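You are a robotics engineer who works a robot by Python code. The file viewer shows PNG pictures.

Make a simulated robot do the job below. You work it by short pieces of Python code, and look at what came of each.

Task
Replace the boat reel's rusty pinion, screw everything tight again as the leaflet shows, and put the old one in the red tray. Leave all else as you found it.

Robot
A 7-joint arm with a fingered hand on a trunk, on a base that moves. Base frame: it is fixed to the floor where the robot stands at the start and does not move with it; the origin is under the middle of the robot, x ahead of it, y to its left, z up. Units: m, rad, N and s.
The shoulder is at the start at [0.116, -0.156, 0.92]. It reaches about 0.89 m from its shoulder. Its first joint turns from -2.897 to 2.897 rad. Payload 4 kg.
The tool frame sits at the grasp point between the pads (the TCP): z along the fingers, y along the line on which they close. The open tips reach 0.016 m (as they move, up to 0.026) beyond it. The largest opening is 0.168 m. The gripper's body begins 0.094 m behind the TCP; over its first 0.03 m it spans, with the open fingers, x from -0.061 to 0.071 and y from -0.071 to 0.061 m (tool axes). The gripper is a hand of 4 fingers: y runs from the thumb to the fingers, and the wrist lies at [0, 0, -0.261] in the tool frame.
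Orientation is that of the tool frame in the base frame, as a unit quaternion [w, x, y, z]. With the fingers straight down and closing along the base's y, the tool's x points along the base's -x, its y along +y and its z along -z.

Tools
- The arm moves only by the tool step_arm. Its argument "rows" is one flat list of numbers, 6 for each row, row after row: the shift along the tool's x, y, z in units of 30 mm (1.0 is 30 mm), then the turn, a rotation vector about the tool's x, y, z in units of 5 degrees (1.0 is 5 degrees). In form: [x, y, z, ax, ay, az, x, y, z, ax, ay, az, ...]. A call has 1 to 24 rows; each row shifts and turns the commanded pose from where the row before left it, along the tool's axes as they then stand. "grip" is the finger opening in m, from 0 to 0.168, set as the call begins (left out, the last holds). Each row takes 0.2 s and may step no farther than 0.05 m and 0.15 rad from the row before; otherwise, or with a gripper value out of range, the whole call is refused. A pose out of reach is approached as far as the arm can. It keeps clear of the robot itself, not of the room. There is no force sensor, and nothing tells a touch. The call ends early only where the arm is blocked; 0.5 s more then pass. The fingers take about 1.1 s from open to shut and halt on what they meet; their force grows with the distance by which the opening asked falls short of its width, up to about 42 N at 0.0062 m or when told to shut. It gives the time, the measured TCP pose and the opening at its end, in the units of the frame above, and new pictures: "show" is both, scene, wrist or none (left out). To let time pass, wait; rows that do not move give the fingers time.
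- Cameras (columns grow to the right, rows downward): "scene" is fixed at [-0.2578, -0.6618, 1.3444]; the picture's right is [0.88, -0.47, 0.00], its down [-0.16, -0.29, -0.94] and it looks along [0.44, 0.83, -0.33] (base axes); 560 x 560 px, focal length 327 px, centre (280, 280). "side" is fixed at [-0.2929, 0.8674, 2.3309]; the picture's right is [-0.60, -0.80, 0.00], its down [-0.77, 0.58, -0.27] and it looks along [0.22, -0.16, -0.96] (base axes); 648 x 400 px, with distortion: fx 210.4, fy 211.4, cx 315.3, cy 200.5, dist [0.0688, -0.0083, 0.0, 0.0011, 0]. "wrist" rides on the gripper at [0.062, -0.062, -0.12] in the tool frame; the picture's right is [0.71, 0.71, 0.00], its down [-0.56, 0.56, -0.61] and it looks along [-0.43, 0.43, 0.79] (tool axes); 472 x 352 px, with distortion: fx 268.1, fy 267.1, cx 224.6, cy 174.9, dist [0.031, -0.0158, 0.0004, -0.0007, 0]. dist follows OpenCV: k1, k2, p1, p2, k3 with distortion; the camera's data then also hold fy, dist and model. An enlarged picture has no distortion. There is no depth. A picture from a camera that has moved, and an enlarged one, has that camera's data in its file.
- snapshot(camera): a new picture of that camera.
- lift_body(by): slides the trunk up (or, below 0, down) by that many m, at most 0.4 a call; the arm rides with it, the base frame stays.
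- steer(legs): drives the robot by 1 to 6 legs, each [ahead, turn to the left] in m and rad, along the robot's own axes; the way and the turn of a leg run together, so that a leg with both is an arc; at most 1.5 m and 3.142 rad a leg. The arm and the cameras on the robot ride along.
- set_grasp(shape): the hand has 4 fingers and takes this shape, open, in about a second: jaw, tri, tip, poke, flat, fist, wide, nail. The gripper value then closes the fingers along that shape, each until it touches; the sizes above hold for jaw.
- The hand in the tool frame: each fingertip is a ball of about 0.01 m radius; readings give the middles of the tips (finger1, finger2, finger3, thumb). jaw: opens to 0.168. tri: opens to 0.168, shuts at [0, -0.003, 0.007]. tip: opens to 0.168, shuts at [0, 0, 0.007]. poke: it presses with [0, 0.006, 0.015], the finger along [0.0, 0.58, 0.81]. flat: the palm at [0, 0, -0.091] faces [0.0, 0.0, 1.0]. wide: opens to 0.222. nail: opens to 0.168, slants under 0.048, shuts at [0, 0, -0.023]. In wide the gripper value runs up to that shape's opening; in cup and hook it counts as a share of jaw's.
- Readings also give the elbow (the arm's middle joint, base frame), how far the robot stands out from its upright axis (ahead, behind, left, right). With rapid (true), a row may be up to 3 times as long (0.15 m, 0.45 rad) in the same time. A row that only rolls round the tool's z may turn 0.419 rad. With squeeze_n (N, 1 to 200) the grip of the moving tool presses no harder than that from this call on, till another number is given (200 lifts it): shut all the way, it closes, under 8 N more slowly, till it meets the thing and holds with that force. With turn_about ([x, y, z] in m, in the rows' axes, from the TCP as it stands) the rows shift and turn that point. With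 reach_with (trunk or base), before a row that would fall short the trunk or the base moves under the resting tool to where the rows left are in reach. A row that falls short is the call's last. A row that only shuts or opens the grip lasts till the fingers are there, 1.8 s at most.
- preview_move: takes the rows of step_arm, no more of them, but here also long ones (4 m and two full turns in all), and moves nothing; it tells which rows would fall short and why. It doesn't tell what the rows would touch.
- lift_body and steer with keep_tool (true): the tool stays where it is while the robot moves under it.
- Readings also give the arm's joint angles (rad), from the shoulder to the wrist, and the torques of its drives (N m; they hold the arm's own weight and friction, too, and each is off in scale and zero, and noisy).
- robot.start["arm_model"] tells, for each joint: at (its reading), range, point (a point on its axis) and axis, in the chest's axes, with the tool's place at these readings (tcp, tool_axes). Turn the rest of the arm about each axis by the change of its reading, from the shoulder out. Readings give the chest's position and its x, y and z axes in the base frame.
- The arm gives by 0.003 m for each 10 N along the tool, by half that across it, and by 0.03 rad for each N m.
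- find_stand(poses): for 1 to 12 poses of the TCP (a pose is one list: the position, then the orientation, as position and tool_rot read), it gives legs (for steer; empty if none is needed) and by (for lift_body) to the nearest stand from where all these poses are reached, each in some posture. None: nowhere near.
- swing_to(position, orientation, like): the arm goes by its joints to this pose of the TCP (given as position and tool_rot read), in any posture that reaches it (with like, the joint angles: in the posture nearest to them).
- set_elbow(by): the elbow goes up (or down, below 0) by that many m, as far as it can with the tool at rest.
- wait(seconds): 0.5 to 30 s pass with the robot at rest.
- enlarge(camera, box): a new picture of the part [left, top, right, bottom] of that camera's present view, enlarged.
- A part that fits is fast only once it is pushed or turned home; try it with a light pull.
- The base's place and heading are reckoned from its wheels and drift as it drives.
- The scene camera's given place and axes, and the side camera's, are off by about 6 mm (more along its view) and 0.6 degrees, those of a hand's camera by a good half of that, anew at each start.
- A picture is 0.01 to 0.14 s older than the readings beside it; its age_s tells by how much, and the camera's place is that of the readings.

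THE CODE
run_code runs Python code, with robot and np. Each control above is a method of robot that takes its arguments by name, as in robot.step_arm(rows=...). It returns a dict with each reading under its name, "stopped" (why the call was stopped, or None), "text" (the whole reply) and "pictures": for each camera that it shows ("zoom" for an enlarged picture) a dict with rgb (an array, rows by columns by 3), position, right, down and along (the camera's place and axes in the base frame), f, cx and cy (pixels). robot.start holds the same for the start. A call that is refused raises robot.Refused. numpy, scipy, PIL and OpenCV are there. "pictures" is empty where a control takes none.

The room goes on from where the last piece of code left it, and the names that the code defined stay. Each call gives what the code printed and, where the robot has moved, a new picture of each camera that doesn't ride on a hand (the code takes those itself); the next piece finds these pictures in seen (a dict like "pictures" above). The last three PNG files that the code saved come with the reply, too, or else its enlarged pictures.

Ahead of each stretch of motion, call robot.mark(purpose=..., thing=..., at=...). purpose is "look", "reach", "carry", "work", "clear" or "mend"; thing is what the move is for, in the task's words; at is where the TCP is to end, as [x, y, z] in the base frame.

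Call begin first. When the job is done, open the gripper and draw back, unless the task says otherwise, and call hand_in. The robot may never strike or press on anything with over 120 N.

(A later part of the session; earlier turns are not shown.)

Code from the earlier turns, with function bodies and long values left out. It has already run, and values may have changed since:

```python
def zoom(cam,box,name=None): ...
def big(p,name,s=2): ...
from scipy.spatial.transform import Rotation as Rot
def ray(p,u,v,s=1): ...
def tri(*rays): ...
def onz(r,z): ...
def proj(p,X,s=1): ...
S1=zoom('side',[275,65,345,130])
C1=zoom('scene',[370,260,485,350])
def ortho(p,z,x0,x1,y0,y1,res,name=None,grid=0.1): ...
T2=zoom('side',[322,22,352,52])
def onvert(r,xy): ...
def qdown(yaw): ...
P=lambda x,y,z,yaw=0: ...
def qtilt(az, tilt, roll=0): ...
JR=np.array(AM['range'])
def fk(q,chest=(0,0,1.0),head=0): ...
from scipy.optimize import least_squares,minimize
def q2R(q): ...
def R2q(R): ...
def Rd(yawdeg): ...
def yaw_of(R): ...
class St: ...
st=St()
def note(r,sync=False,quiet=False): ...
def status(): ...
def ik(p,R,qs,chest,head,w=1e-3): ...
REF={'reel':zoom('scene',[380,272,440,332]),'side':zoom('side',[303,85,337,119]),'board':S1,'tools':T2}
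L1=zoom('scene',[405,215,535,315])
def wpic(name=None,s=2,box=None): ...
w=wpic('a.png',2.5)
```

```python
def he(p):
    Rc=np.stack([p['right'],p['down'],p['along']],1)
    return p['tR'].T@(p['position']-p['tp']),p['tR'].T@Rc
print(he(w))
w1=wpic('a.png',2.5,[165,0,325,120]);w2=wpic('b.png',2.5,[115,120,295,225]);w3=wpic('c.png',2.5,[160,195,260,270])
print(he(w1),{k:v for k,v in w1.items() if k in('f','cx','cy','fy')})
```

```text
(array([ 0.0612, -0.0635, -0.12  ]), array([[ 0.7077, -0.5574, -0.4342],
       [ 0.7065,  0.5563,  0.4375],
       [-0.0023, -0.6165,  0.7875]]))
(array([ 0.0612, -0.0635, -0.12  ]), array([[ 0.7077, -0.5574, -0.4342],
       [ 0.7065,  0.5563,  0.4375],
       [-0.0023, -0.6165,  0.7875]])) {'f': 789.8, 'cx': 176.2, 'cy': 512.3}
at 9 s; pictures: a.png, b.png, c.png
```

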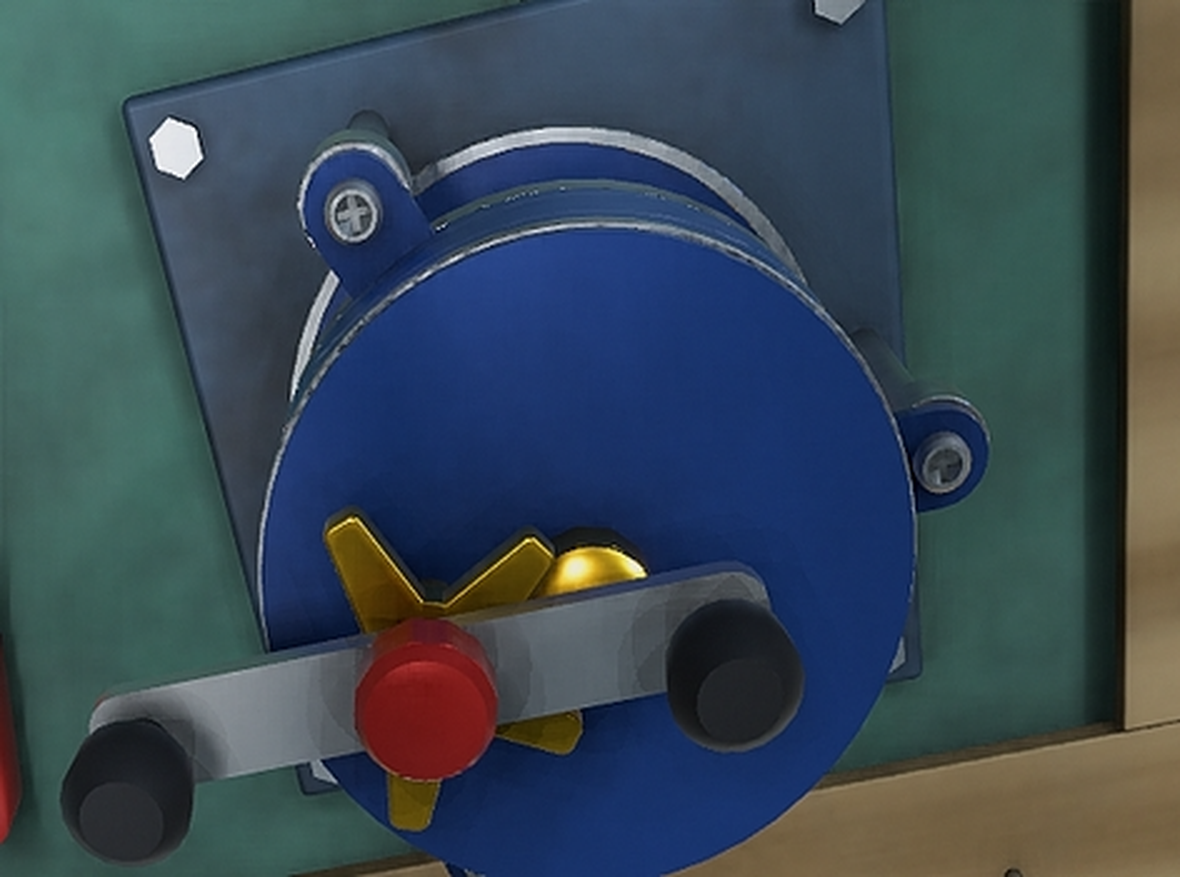

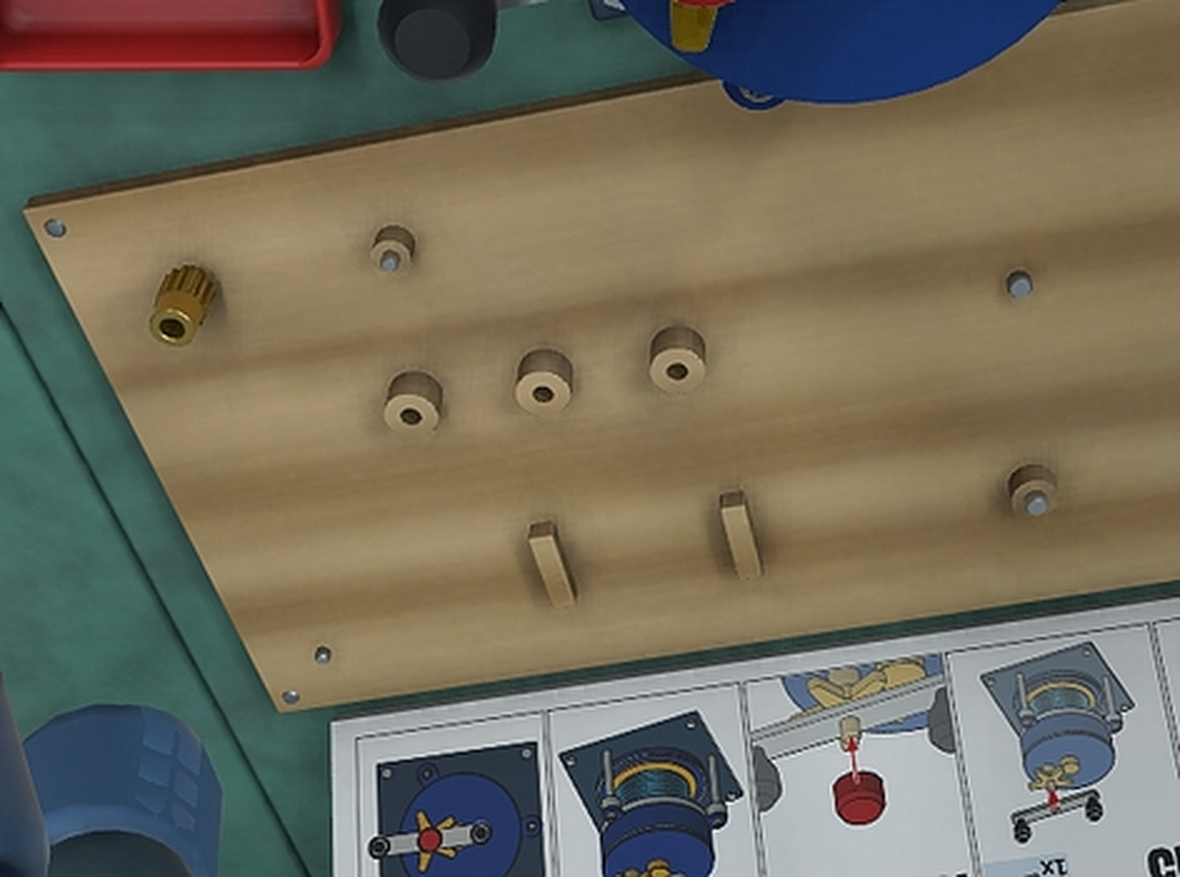

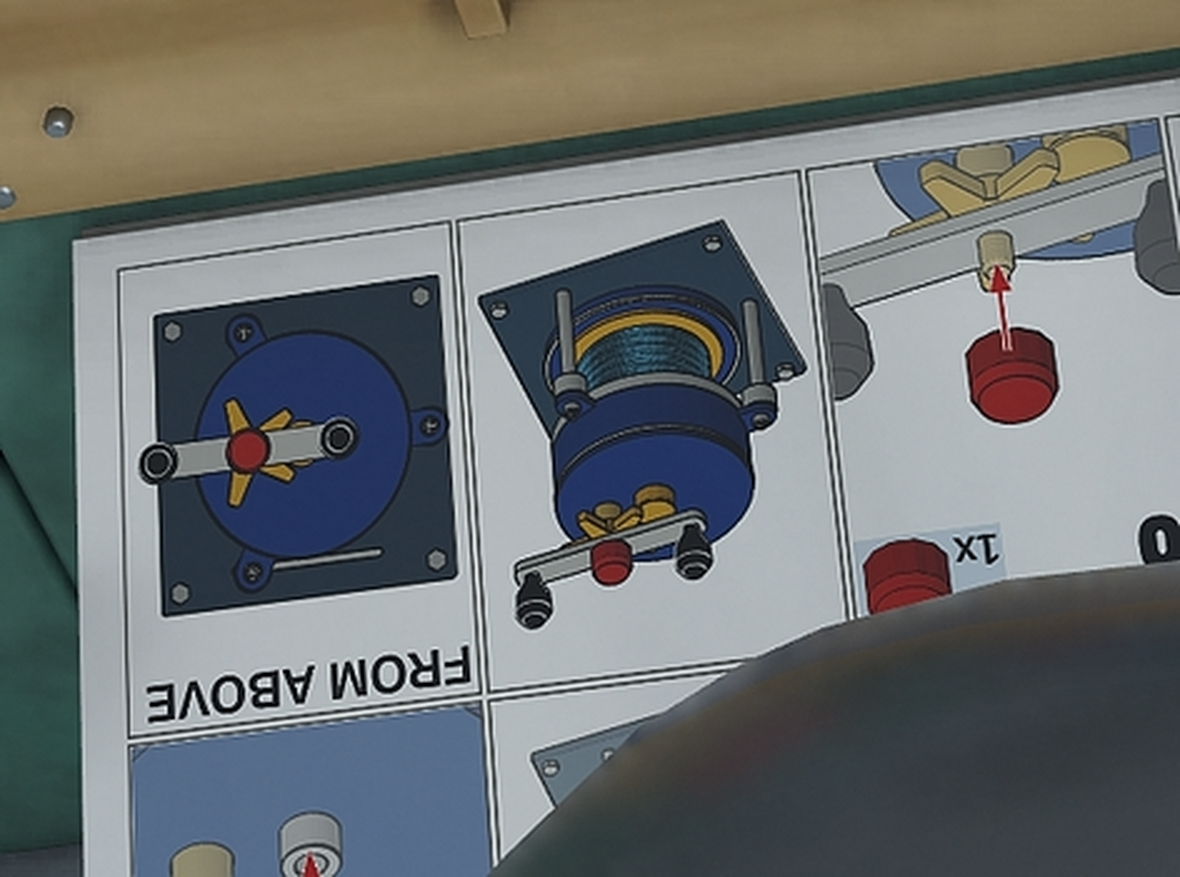

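```python
st.R=Rd(-44.85);st.yaw=-44.85
def mkrows(poses,p=None,R=None):
    p=st.p.copy() if p is None else p;R=st.R.copy() if R is None else R;rows=[]
    for p1,R1 in poses:
        rows.append(np.r_[R.T@(p1-p)/0.03,np.degrees(Rot.from_matrix(R.T@R1).as_rotvec())/5]);p,R=p1,R1
    return np.array(rows)
def run(poses,grip=None,squeeze=None,quiet=False,**kw):
    r=None
    for i in range(0,len(poses),24):
        ch=poses[i:i+24];rows=mkrows(ch)
        a=dict(rows=[float(x) for x in rows.ravel()],**kw)
        if grip is not None and i==0: a['grip']=float(grip)
        if squeeze is not None and i==0: a['squeeze_n']=squeeze
        r=robot.step_arm(**a);st.p,st.R=ch[-1][0].copy(),ch[-1][1].copy()
        note(r,quiet=True)
        if r.get('stopped'): print(r['text']);break
    if not quiet: status()
    return r
def plan(wps,v=0.035,w=8.0,ease=True,blend=0.0):
    # wps: (x,y,z,yaw deg, unwrapped); tool straight down
    W=np.array([np.r_[st.p,st.yaw]]+[np.array(a,float) for a in wps])
    d=np.maximum(np.linalg.norm(np.diff(W[:,:3],axis=0),axis=1)/v,np.abs(np.diff(W[:,3]))/w)+1e-9
    s=np.r_[0,np.cumsum(d)];T=s[-1]
    n=max(1,int(np.ceil(T-1e-6))+(1 if ease and T>1.5 else 0))
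    wt=np.ones(n)
    if ease and n>=3: wt[0]=wt[-1]=0.5
    u=np.cumsum(wt)/wt.sum()*T
    f=lambda u:np.stack([np.interp(u,s,W[:,k]) for k in range(4)],1)
    Q=f(u)
    if blend and n>2: Q[:-1]=((f(np.clip(u-blend,0,T))+2*f(u)+f(np.clip(u+blend,0,T)))/4)[:-1]
    return Q
def go(*wps,grip=None,squeeze=None,v=0.035,w=8.0,ease=True,blend=0.0,quiet=False,hold=0,**kw):
    Q=plan(wps,v,w,ease,blend);Q=np.r_[Q,np.repeat(Q[-1:],hold,0)]
    r=run([(a[:3].copy(),Rd(a[3])) for a in Q],grip,squeeze,quiet,**kw);st.yaw=float(Q[-1,3]);return r
def prev(*wps,v=0.035,w=8.0):
    Q=plan(wps,v,w)
    if len(Q)>24: Q=Q[np.linspace(0,len(Q)-1,24).round().astype(int)]
    rows=mkrows([(a[:3].copy(),Rd(a[3])) for a in Q]);print(robot.preview_move(rows=[float(x) for x in rows.ravel()])['text'])
def grip(g,squeeze=None,quiet=False): return run([(st.p.copy(),st.R.copy())],g,squeeze,quiet)
print('nut',onz(ray(w1,426,722,2.5),0.953),'A',onz(ray(w1,352,215,2.5),0.888),'B',onz(ray(w1,945,465,2.5),0.888))
for k,(a,b) in {'nut':((426,722),(471,313)),'A':((352,215),(368,515)),'bolt':((176,148),(423,742))}.items(): print(k,tri(ray(w1,*a,2.5),ray(C1,*b,2)))
def wset():
    a=wpic();b=wpic(box=[120,0,356,176]);c=wpic(box=[120,100,356,276]);return a,b,c
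wset()
prev((0.69,0.078,1.0,-250))
go((0.677,0.079,1.075,-110),grip=0.10)
a,b,c=wset();big(a,'a.png',2);big(b,'b.png',2.5);print(he(a))
```

```text
nut [0.692  0.0768 0.953 ] A [0.6394 0.0653 0.888 ] B [0.6748 0.1603 0.888 ]
nut (array([0.6921, 0.0754, 0.9566]), [0.0019713328815132527, 0.001971332881513394])
A (array([0.6397, 0.0645, 0.8915]), [0.0012686376008563623, 0.001268637600856296])
bolt (array([0.6422, 0.0298, 0.815 ]), [0.0016726588161465703, 0.0016726588161465447])
every row is in reach
fingertips at the last pose, as now bent (base frame): [[0.723, -0.01, 0.992], [0.604, 0.045, 0.992], [0.659, 0.165, 0.992], [0.778, 0.11, 0.992]]
t11.2 p [0.6783 0.0779 1.0755] err mm [ 1.3 -1.1  0.5] yaw -109.8 rerr deg [-0.1   0.35  0.21] grip 0.0989 
   q [-1.309, 1.119, -0.087, 1.897, 0.009, 1.34, 0.326] tau [0.44, 0.46, -8.2, -6.55, -0.01, -0.04, 0.04] chest [0.2458, -0.0522, 1.105]
(array([ 0.0619, -0.0627, -0.1185]), array([[ 0.7055, -0.5575, -0.4375],
       [ 0.7086,  0.5572,  0.4328],
       [ 0.0024, -0.6154,  0.7883]]))
at 11 s; pictures: scene, side, a.png, b.png
```

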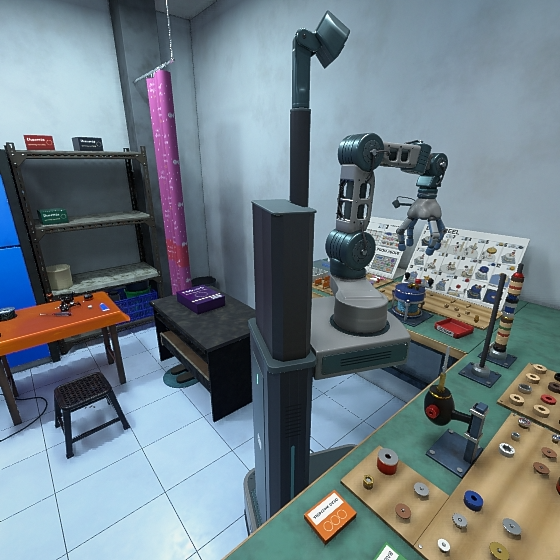

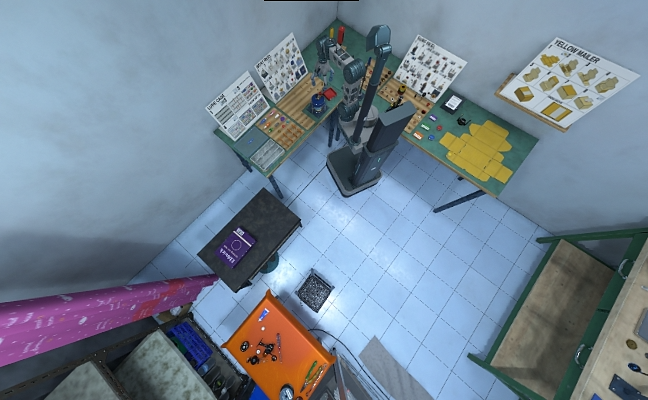

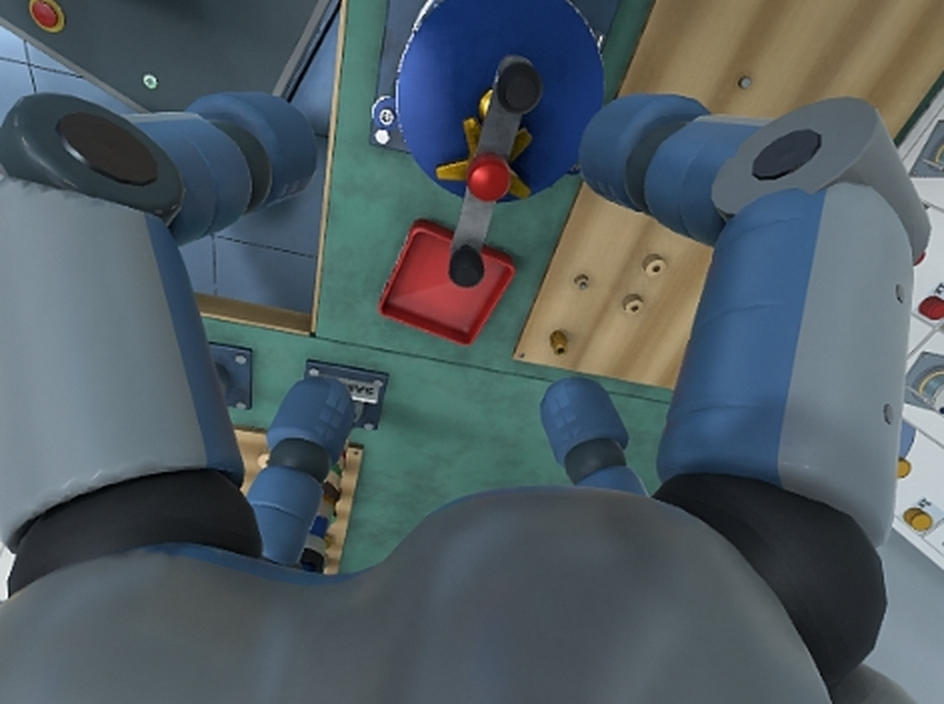

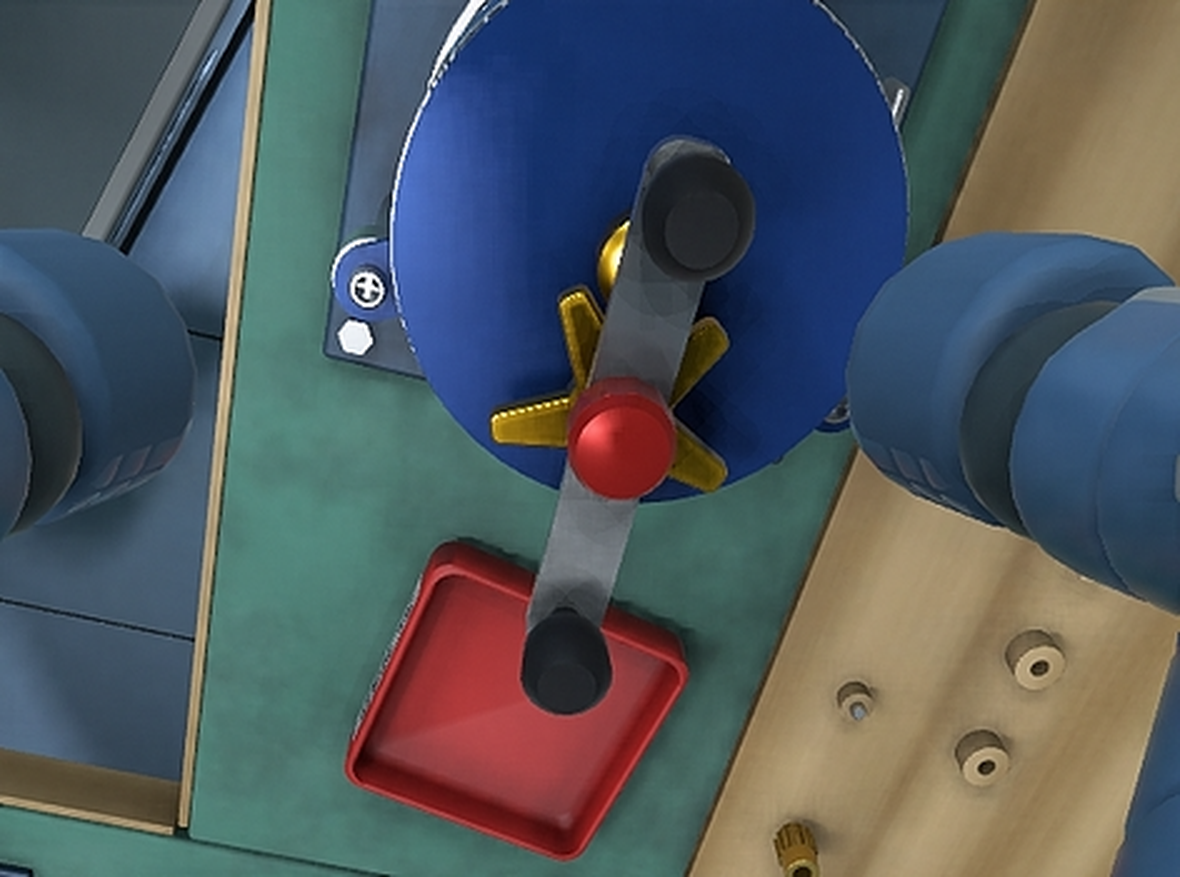

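```python
go((0.684,0.078,1.04,-180),grip=0.07)
a,b,c=wset();big(b,'a.png',2.5);print(he(a))
go((0.691,0.077,1.0,-250),grip=0.045)
a,b,c=wset();big(a,'b.png',2.5);print(he(a))
big(zoom('scene',[385,250,455,320]),'c.png')
```

```text
t13.6 p [0.6843 0.0765 1.0395] err mm [ 0.3 -1.5 -0.5] yaw -179.9 rerr deg [-0.11 -0.    0.11] grip 0.0702 
   q [-1.367, 1.194, -0.014, 1.946, 0.005, 1.21, 1.531] tau [0.28, -0.05, -8.76, -6.48, 0.15, -0.12, 0.08] chest [0.2458, -0.0521, 1.105]
(array([ 0.0609, -0.0619, -0.1193]), array([[ 0.7078, -0.5572, -0.4341],
       [ 0.7064,  0.5576,  0.4361],
       [-0.001 , -0.6153,  0.7884]]))
t15.9 p [0.69   0.0763 0.9996] err mm [-1.  -0.7 -0.4] yaw 110.0 rerr deg [-0.12  0.23 -0.05] grip 0.0443 
   q [-1.405, 1.241, 0.079, 1.979, 0.005, 1.086, 2.751] tau [0.53, 0.13, -10.07, -6.61, -0.04, -0.05, 0.02] chest [0.2458, -0.0521, 1.105]
(array([ 0.0618, -0.0616, -0.1201]), array([[ 0.7069, -0.5585, -0.434 ],
       [ 0.7073,  0.559 ,  0.4328],
       [ 0.001 , -0.6129,  0.7902]]))
at 16 s; pictures: scene, side, a.png, b.png, c.png
```

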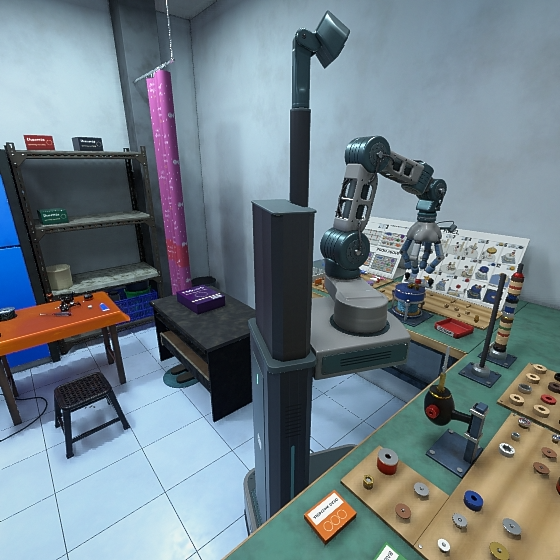

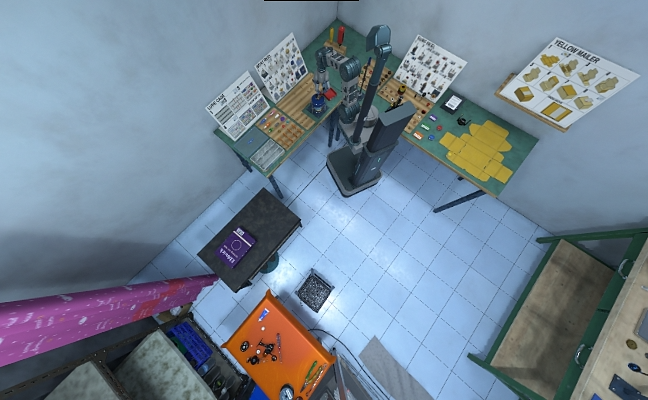

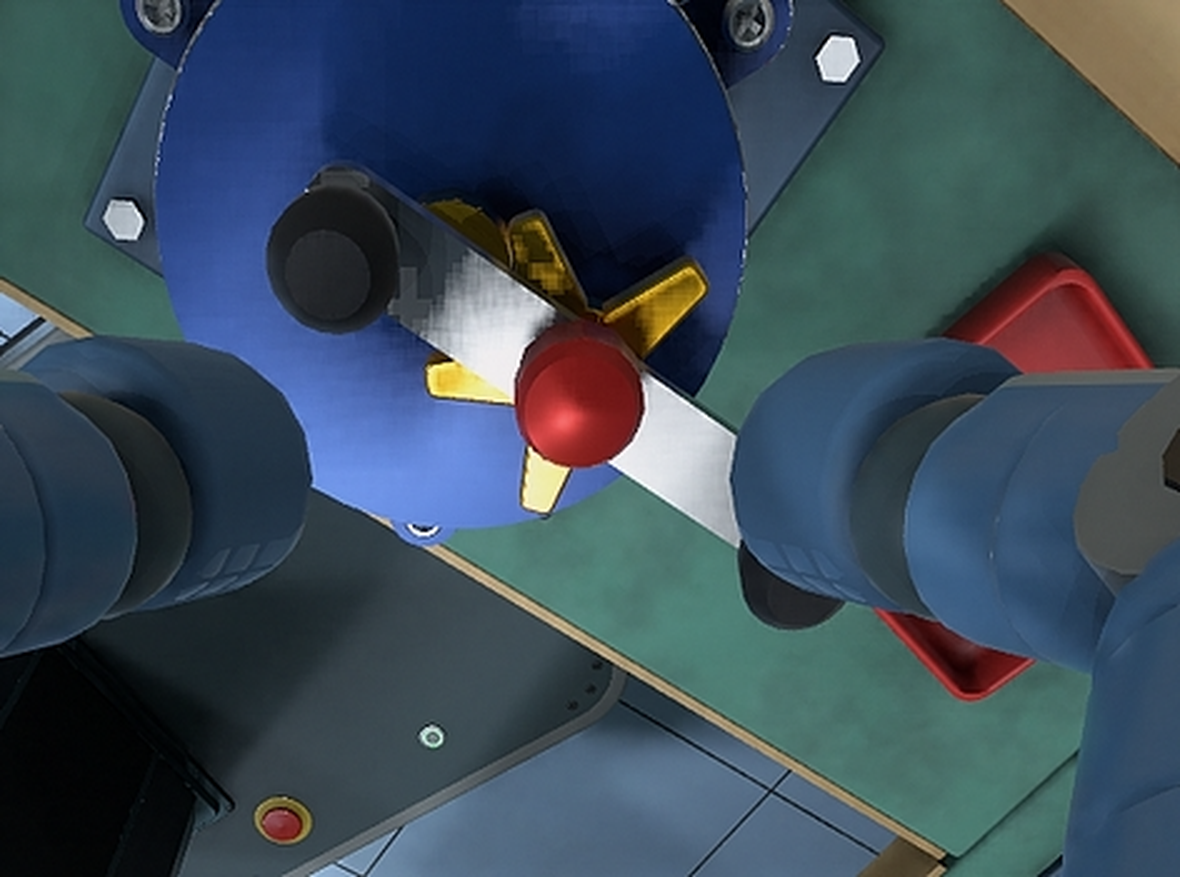

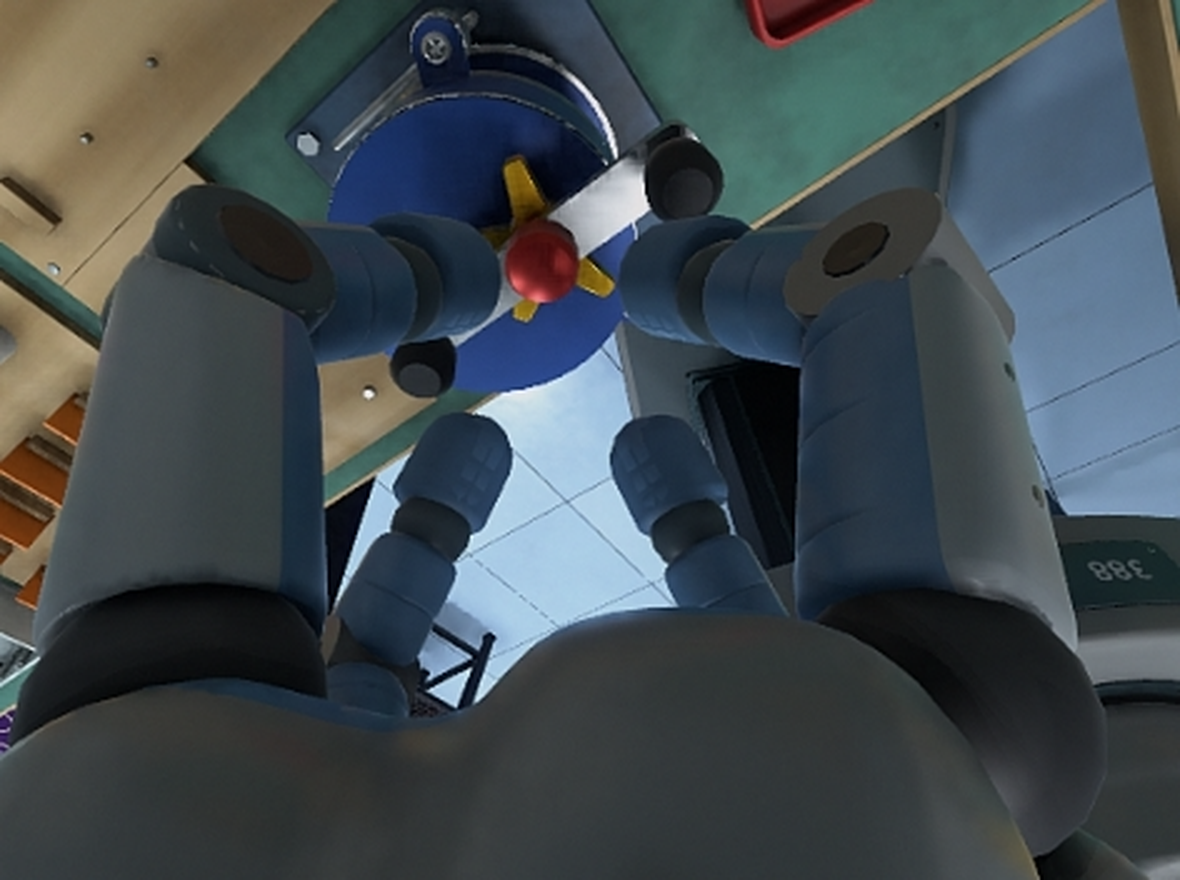

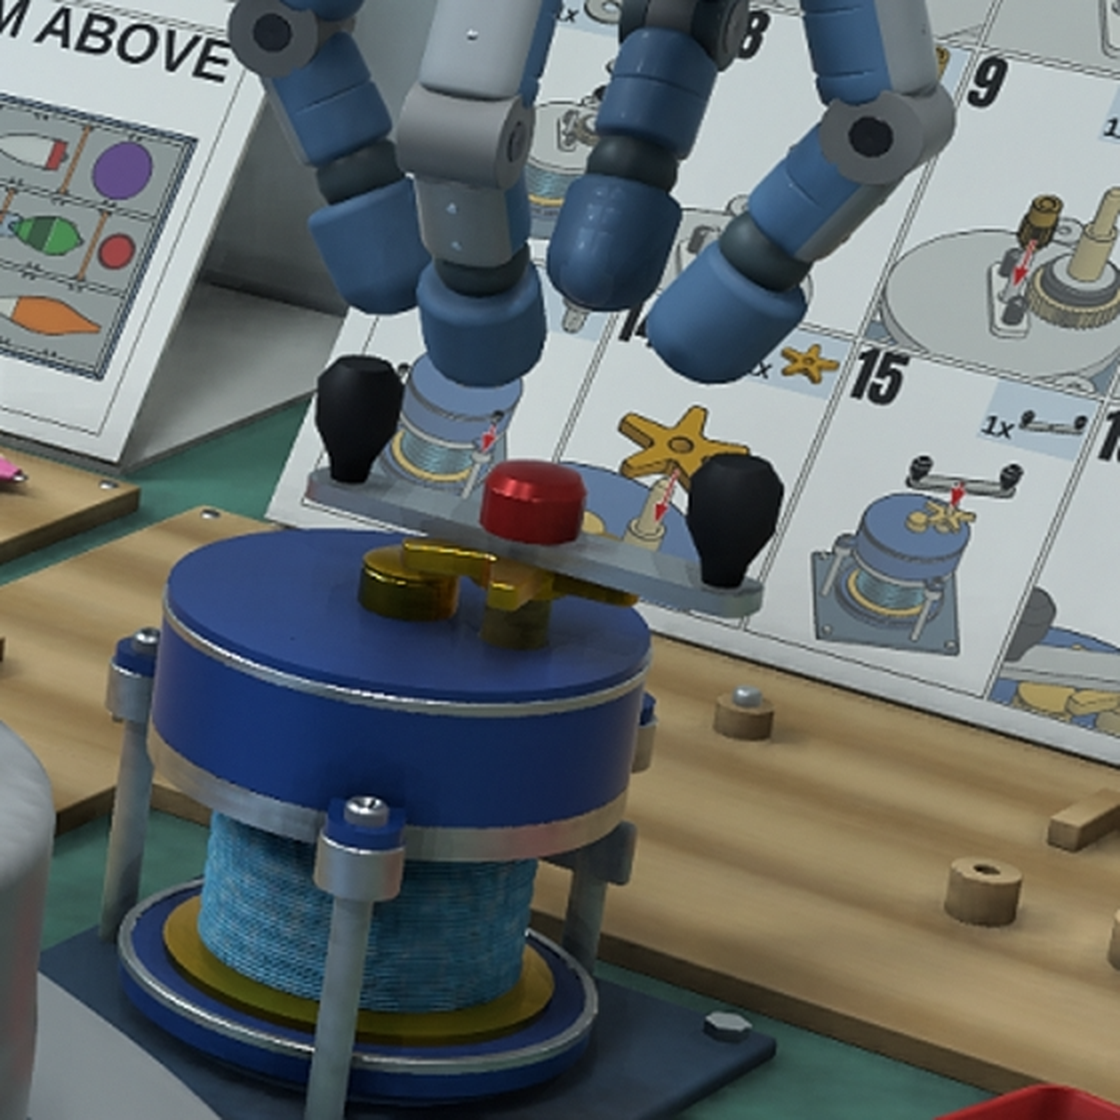

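```python
d=wpic(box=[165,0,325,120]);
V={1:w1,2:st.W[8],3:st.W[11],4:d}
for i,p in enumerate(st.W): print(i,p['box'],round(yaw_of(p['tR'])),end=' | ')
big(d,'a.png',2.5)
e=wpic(box=[0,0,160,120]);big(e,'b.png',2.5)
f_=wpic(box=[125,70,305,205]);big(f_,'c.png',2.5)
print(st.r['fingertips'])
```

```text
0 None -45 | 1 [165, 0, 325, 120] -45 | 2 [115, 120, 295, 225] -45 | 3 [160, 195, 260, 270] -45 | 4 None -45 | 5 [120, 0, 356, 176] -45 | 6 [120, 100, 356, 276] -45 | 7 None -110 | 8 [120, 0, 356, 176] -110 | 9 [120, 100, 356, 276] -110 | 10 None -180 | 11 [120, 0, 356, 176] -180 | 12 [120, 100, 356, 276] -180 | 13 None 110 | 14 [120, 0, 356, 176] 110 | 15 [120, 100, 356, 276] 110 | 16 [165, 0, 325, 120] 110 | [[0.031, -0.0002, 0.0068], [-0.0006, 0.032, 0.0061], [-0.0318, 0.0004, 0.0057], [0.0006, -0.0321, 0.006]]
at 16 s; pictures: a.png, b.png, c.png
```

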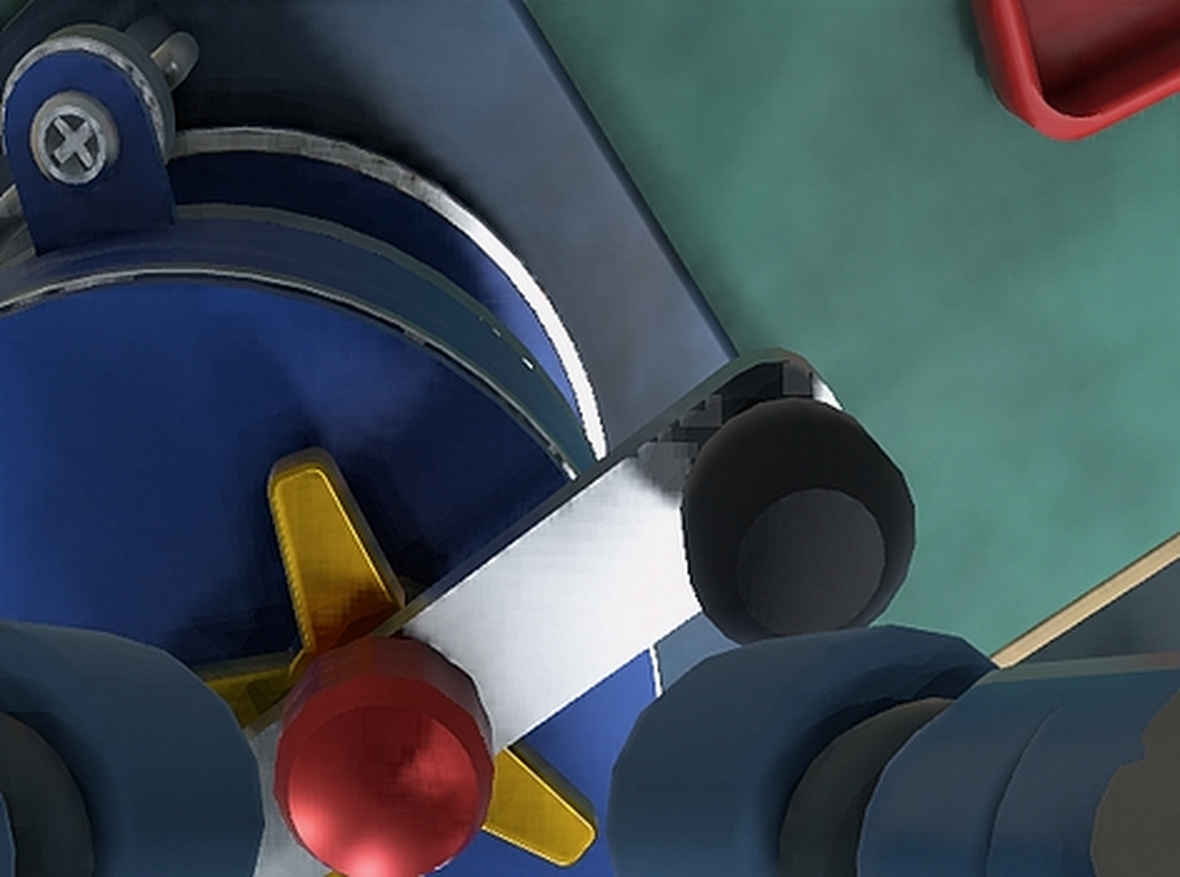

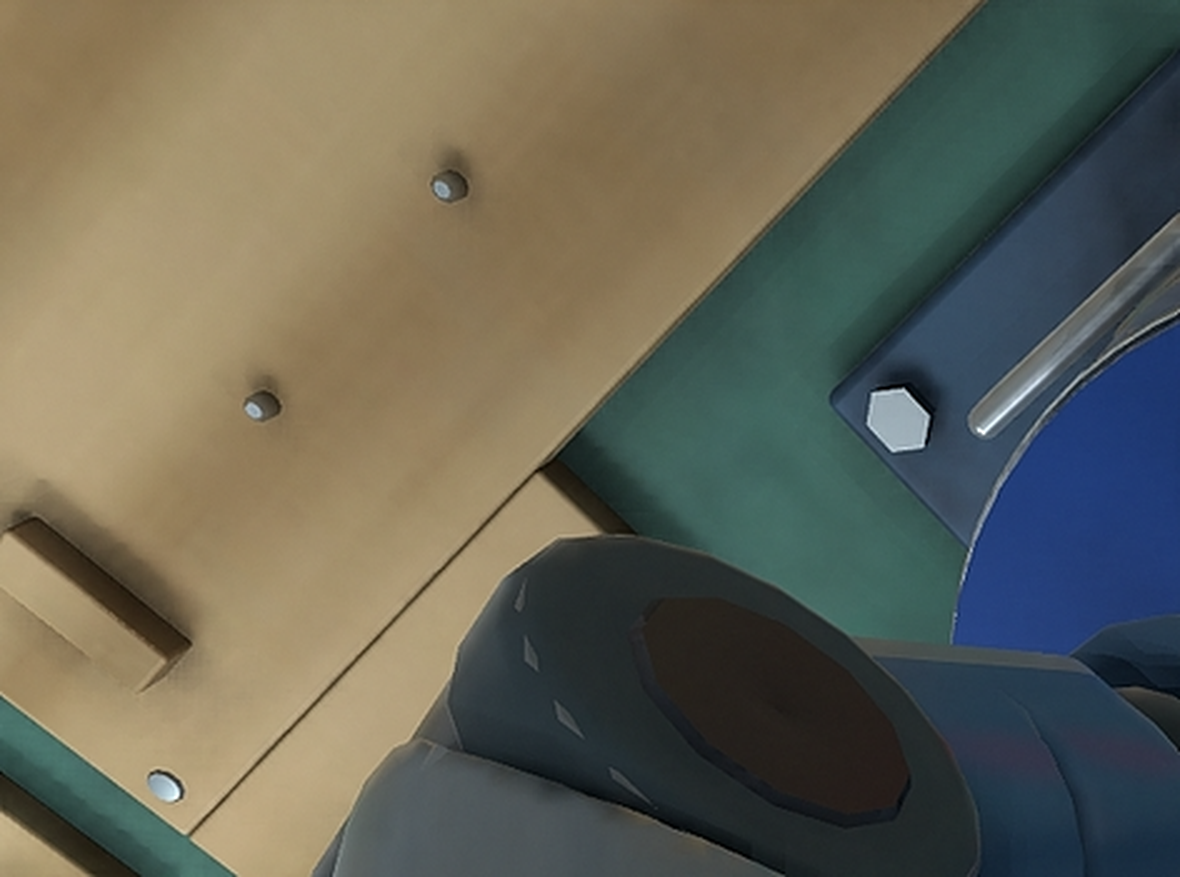

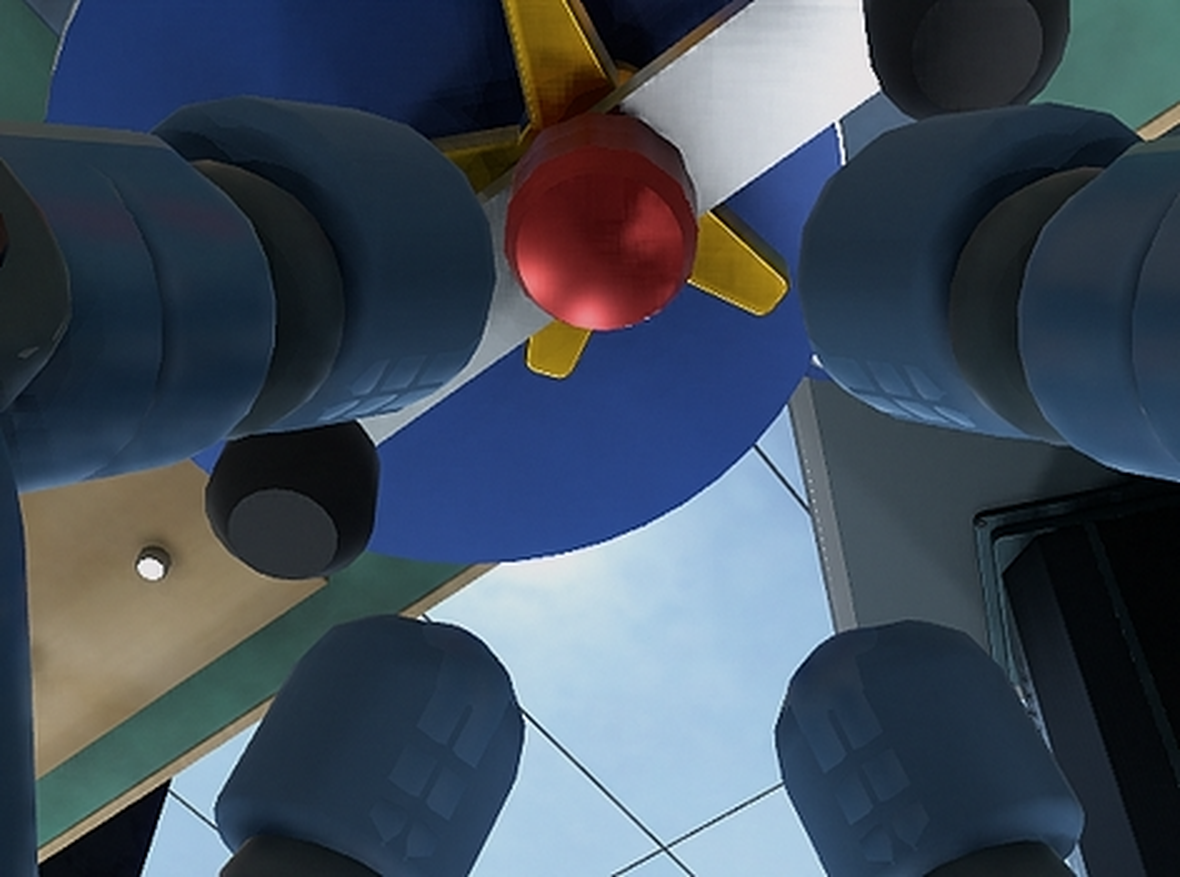

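```python
HE_t0=np.array([0.062,-0.062,-0.12])
_a=np.array([-0.062,0.062,0.1125]);_a/=np.linalg.norm(_a);_r=np.array([1,1,0])/np.sqrt(2)
HE_R0=np.stack([_r,np.cross(_a,_r),_a],1);print(HE_R0)
cal=St();cal.t=HE_t0.copy();cal.R=HE_R0.copy();cal.pose={};cal.L={};cal.obs=[];cal.off={1:np.zeros(3)}
def vkey(p): return (p['stand'],)+tuple(np.round(p['tp'],5))+tuple(np.round(p['tR'][0],4))
def prior(p):
    Rc=np.stack([p['right'],p['down'],p['along']],1);R2=Rot.from_matrix(Rc@HE_R0.T)
    R=Rot.from_matrix([p['tR'],R2.as_matrix()]).mean().as_matrix()
    return 0.5*(p['tp']+p['position']-R@HE_t0),R
def npt(p,u,v,s):
    o,d=ray(p,u,v,s);Rc=np.stack([p['right'],p['down'],p['along']],1);c=np.linalg.solve(Rc,d);return c[:2]/c[2]
def addobs(i,s,sig=1.0,**kw):
    p=st.W[i]
    for k,(u,v) in kw.items():
        cal.obs=[o for o in cal.obs if not(o[0]==i and o[1]==k)]
        cal.obs.append((i,k,npt(p,u,v,s),sig*max(0.0007,1.5/(p['f']*s))))
def offT(o,t,R):
    Rz=Rot.from_euler('z',o[2]).as_matrix();c=np.array([0.7,0.05,0]);return Rz@(t-c)+c+np.array([o[0],o[1],0]),Rz@R
def tpose(p,use=True):
    k=vkey(p)
    if use and k in cal.pose: return cal.pose[k]
    return offT(cal.off.get(p['stand'],np.zeros(3)),*prior(p))
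def cam(p,pose=None):
    t,R=tpose(p) if pose is None else pose;q=dict(p);Rc=R@cal.R
    q['position']=t+R@cal.t;q['right'],q['down'],q['along']=Rc.T;return q
def BA(verbose=True,fixz={}):
    keys=list(dict.fromkeys(vkey(st.W[o[0]]) for o in cal.obs));vp={vkey(st.W[o[0]]):st.W[o[0]] for o in cal.obs}
    cnt={}
    for o in cal.obs: cnt.setdefault(o[1],set()).add(vkey(st.W[o[0]]))
    names=[k for k in cnt if len(cnt[k])>=2];obs=[o for o in cal.obs if o[1] in names]
    stands=sorted(set(k[0] for k in keys)-{1})
    L0=[]
    for n in names:
        if n in cal.L: L0.append(cal.L[n]);continue
        rs=[]
        for o in obs:
            if o[1]==n:
                t,R=tpose(st.W[o[0]]);dd=R@cal.R@np.r_[o[2],1];rs.append((t+R@cal.t,dd/np.linalg.norm(dd)))
        L0.append(tri(*rs)[0])
    pr=[prior(vp[k]) for k in keys];PT=np.array([a for a,b in pr]);PR=np.array([b for a,b in pr])
    vi=np.array([keys.index(vkey(st.W[o[0]])) for o in obs]);li=np.array([names.index(o[1]) for o in obs]);uv=np.array([o[2] for o in obs]);sg=np.array([o[3] for o in obs])
    nk,ns=len(keys),len(stands)
    def unpack(x):
        ht=HE_t0+x[:3];hR=HE_R0@Rot.from_rotvec(x[3:6]).as_matrix();D=x[6:6+6*nk].reshape(-1,6);O=x[6+6*nk:6+6*nk+3*ns].reshape(-1,3);L=x[6+6*nk+3*ns:].reshape(-1,3)
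        T=PT+D[:,:3];R=Rot.from_rotvec(D[:,3:]).as_matrix()@PR
        for j,s in enumerate(stands):
            for m,k in enumerate(keys):
                if k[0]==s: T[m],R[m]=offT(O[j],T[m],R[m])
        return ht,hR,D,O,L,T,R
    def f(x):
        ht,hR,D,O,L,T,R=unpack(x)
        C=T+R@ht;RC=R@hR;c=np.einsum('nji,nj->ni',RC[vi],L[li]-C[vi])
        r=(c[:,:2]/c[:,2:]-uv)/sg[:,None]
        return np.r_[r.ravel(),(D[:,:3]/0.00045).ravel(),(D[:,3:]/0.0016).ravel(),x[:3]/0.003,x[3:6]/0.006,(O/[0.01,0.01,0.02]).ravel()]
    x0=np.r_[cal.t-HE_t0,Rot.from_matrix(HE_R0.T@cal.R).as_rotvec(),np.zeros(6*nk),np.ravel([cal.off.get(s,np.zeros(3)) for s in stands]),np.ravel(L0)]
    s=least_squares(f,x0,loss='soft_l1',f_scale=2.0,x_scale=1e-3)
    ht,hR,D,O,L,T,R=unpack(s.x);cal.t,cal.R=ht,hR
    for m,k in enumerate(keys): cal.pose[k]=(T[m],R[m])
    for j,s_ in enumerate(stands): cal.off[s_]=O[j]
    cov=np.linalg.pinv(s.jac.T@s.jac);sd=np.sqrt(np.diag(cov));sdL=sd[6+6*nk+3*ns:].reshape(-1,3)
    for n,l in zip(names,L): cal.L[n]=l
    r=s.fun[:2*len(obs)].reshape(-1,2)
    print('rms',np.sqrt((r**2).mean()).round(2),'he t',ht,'sd',np.round(sd[:3]*1e3,2),'rot deg',np.degrees(s.x[3:6]).round(2),'off',{k:v.round(4) for k,v in cal.off.items()})
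    for o,e in zip(obs,r):
        if np.linalg.norm(e)>3: print('  outlier',o[0],o[1],e.round(1))
    if verbose:
        for n,l,e in zip(names,L,sdL): print(' ',n,l,np.round(e*1e3,2))
addobs(1,2.5,boltFR=(176,148),scrA=(352,215),scrB=(945,465),knob1=(738,697),knob2=(120,820))
addobs(1,2.5,2,nut=(426,722))
addobs(2,2.5,pinN=(172,326),pegB=(390,264),h3=(411,416),h2=(543,394),h1=(677,371),pinCap=(1019,286),pegS=(1036,505),pinNut=(322,657),bs1=(55,228),bs2=(291,697))
addobs(0,2.5,sp1=(756,301),sp2=(831,288))
addobs(8,2.5,scrA=(367,288),boltFR=(355,337),knob1=(702,228),knob2=(565,687),h2=(1039,667),h3=(986,767),pegB=(858,712))
addobs(8,2.5,2,nut=(622,447))
addobs(7,2,pinCap=(744,83),bs1=(521,355),pinN=(560,347))
addobs(11,2.5,scrC=(749,21),boltBR=(838,59),boltFL=(123,219),knob1=(327,273))
addobs(11,2.5,2,nut=(580,412),scrB=(158,5))
addobs(16,2.5,scrC=(70,144),knob2=(811,560))
addobs(17,2.5,boltBL=(898,420),sp1=(441,188),sp2=(254,409),bs3=(164,786))
addobs(18,2.5,knob1=(282,534),pinSl=(150,567));addobs(18,2.5,2,nut=(600,252))
BA()
```

```text
[[ 0.7071 -0.5577 -0.4347]
 [ 0.7071  0.5577  0.4347]
 [ 0.     -0.6147  0.7887]]
rms 0.42 he t [ 0.0604 -0.0607 -0.12  ] sd [1.03 1.05 3.  ] rot deg [-0.16  0.17  0.08] off {1: array([0., 0., 0.])}
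  boltFR [0.6461 0.0312 0.8042] [0.74 0.75 5.73]
  scrA [0.644  0.0662 0.8795] [0.6  0.48 4.54]
  scrB [0.6805 0.1637 0.8791] [0.69 1.02 4.43]
  knob1 [0.6892 0.1206 0.9587] [0.41 0.57 3.66]
  knob2 [0.7073 0.0345 0.9589] [0.46 0.54 3.75]
  nut [0.6982 0.0778 0.9445] [0.39 0.38 3.82]
  pinN [ 0.853  -0.0659  0.8226] [4.93 3.17 8.7 ]
  pegB [ 0.8376 -0.0064  0.8157] [2.51 1.61 6.2 ]
  h3 [ 0.8886 -0.0059  0.8157] [3.32 1.88 6.47]
  h2 [0.8806 0.0323 0.8155] [3.17 1.54 6.42]
  pinCap [0.8471 0.1643 0.8105] [3.7  1.78 7.59]
  bs1 [ 0.8332 -0.0982  0.8051] [4.25 3.53 8.58]
  sp1 [0.7922 0.2127 0.8051] [1.53 2.22 5.74]
  sp2 [0.7821 0.2602 0.8055] [1.61 2.64 5.55]
  scrC [0.7527 0.0888 0.8814] [0.79 0.58 4.33]
at 16 s; pictures: none, as the robot has not moved
```

```python
big(REF['pegs'],'a.png');c1=zoom('scene',[395,258,445,308]);big(c1,'b.png');big(REF['reel2'],'c.png')
```

```text
at 16 s; pictures: a.png, b.png, c.png
```

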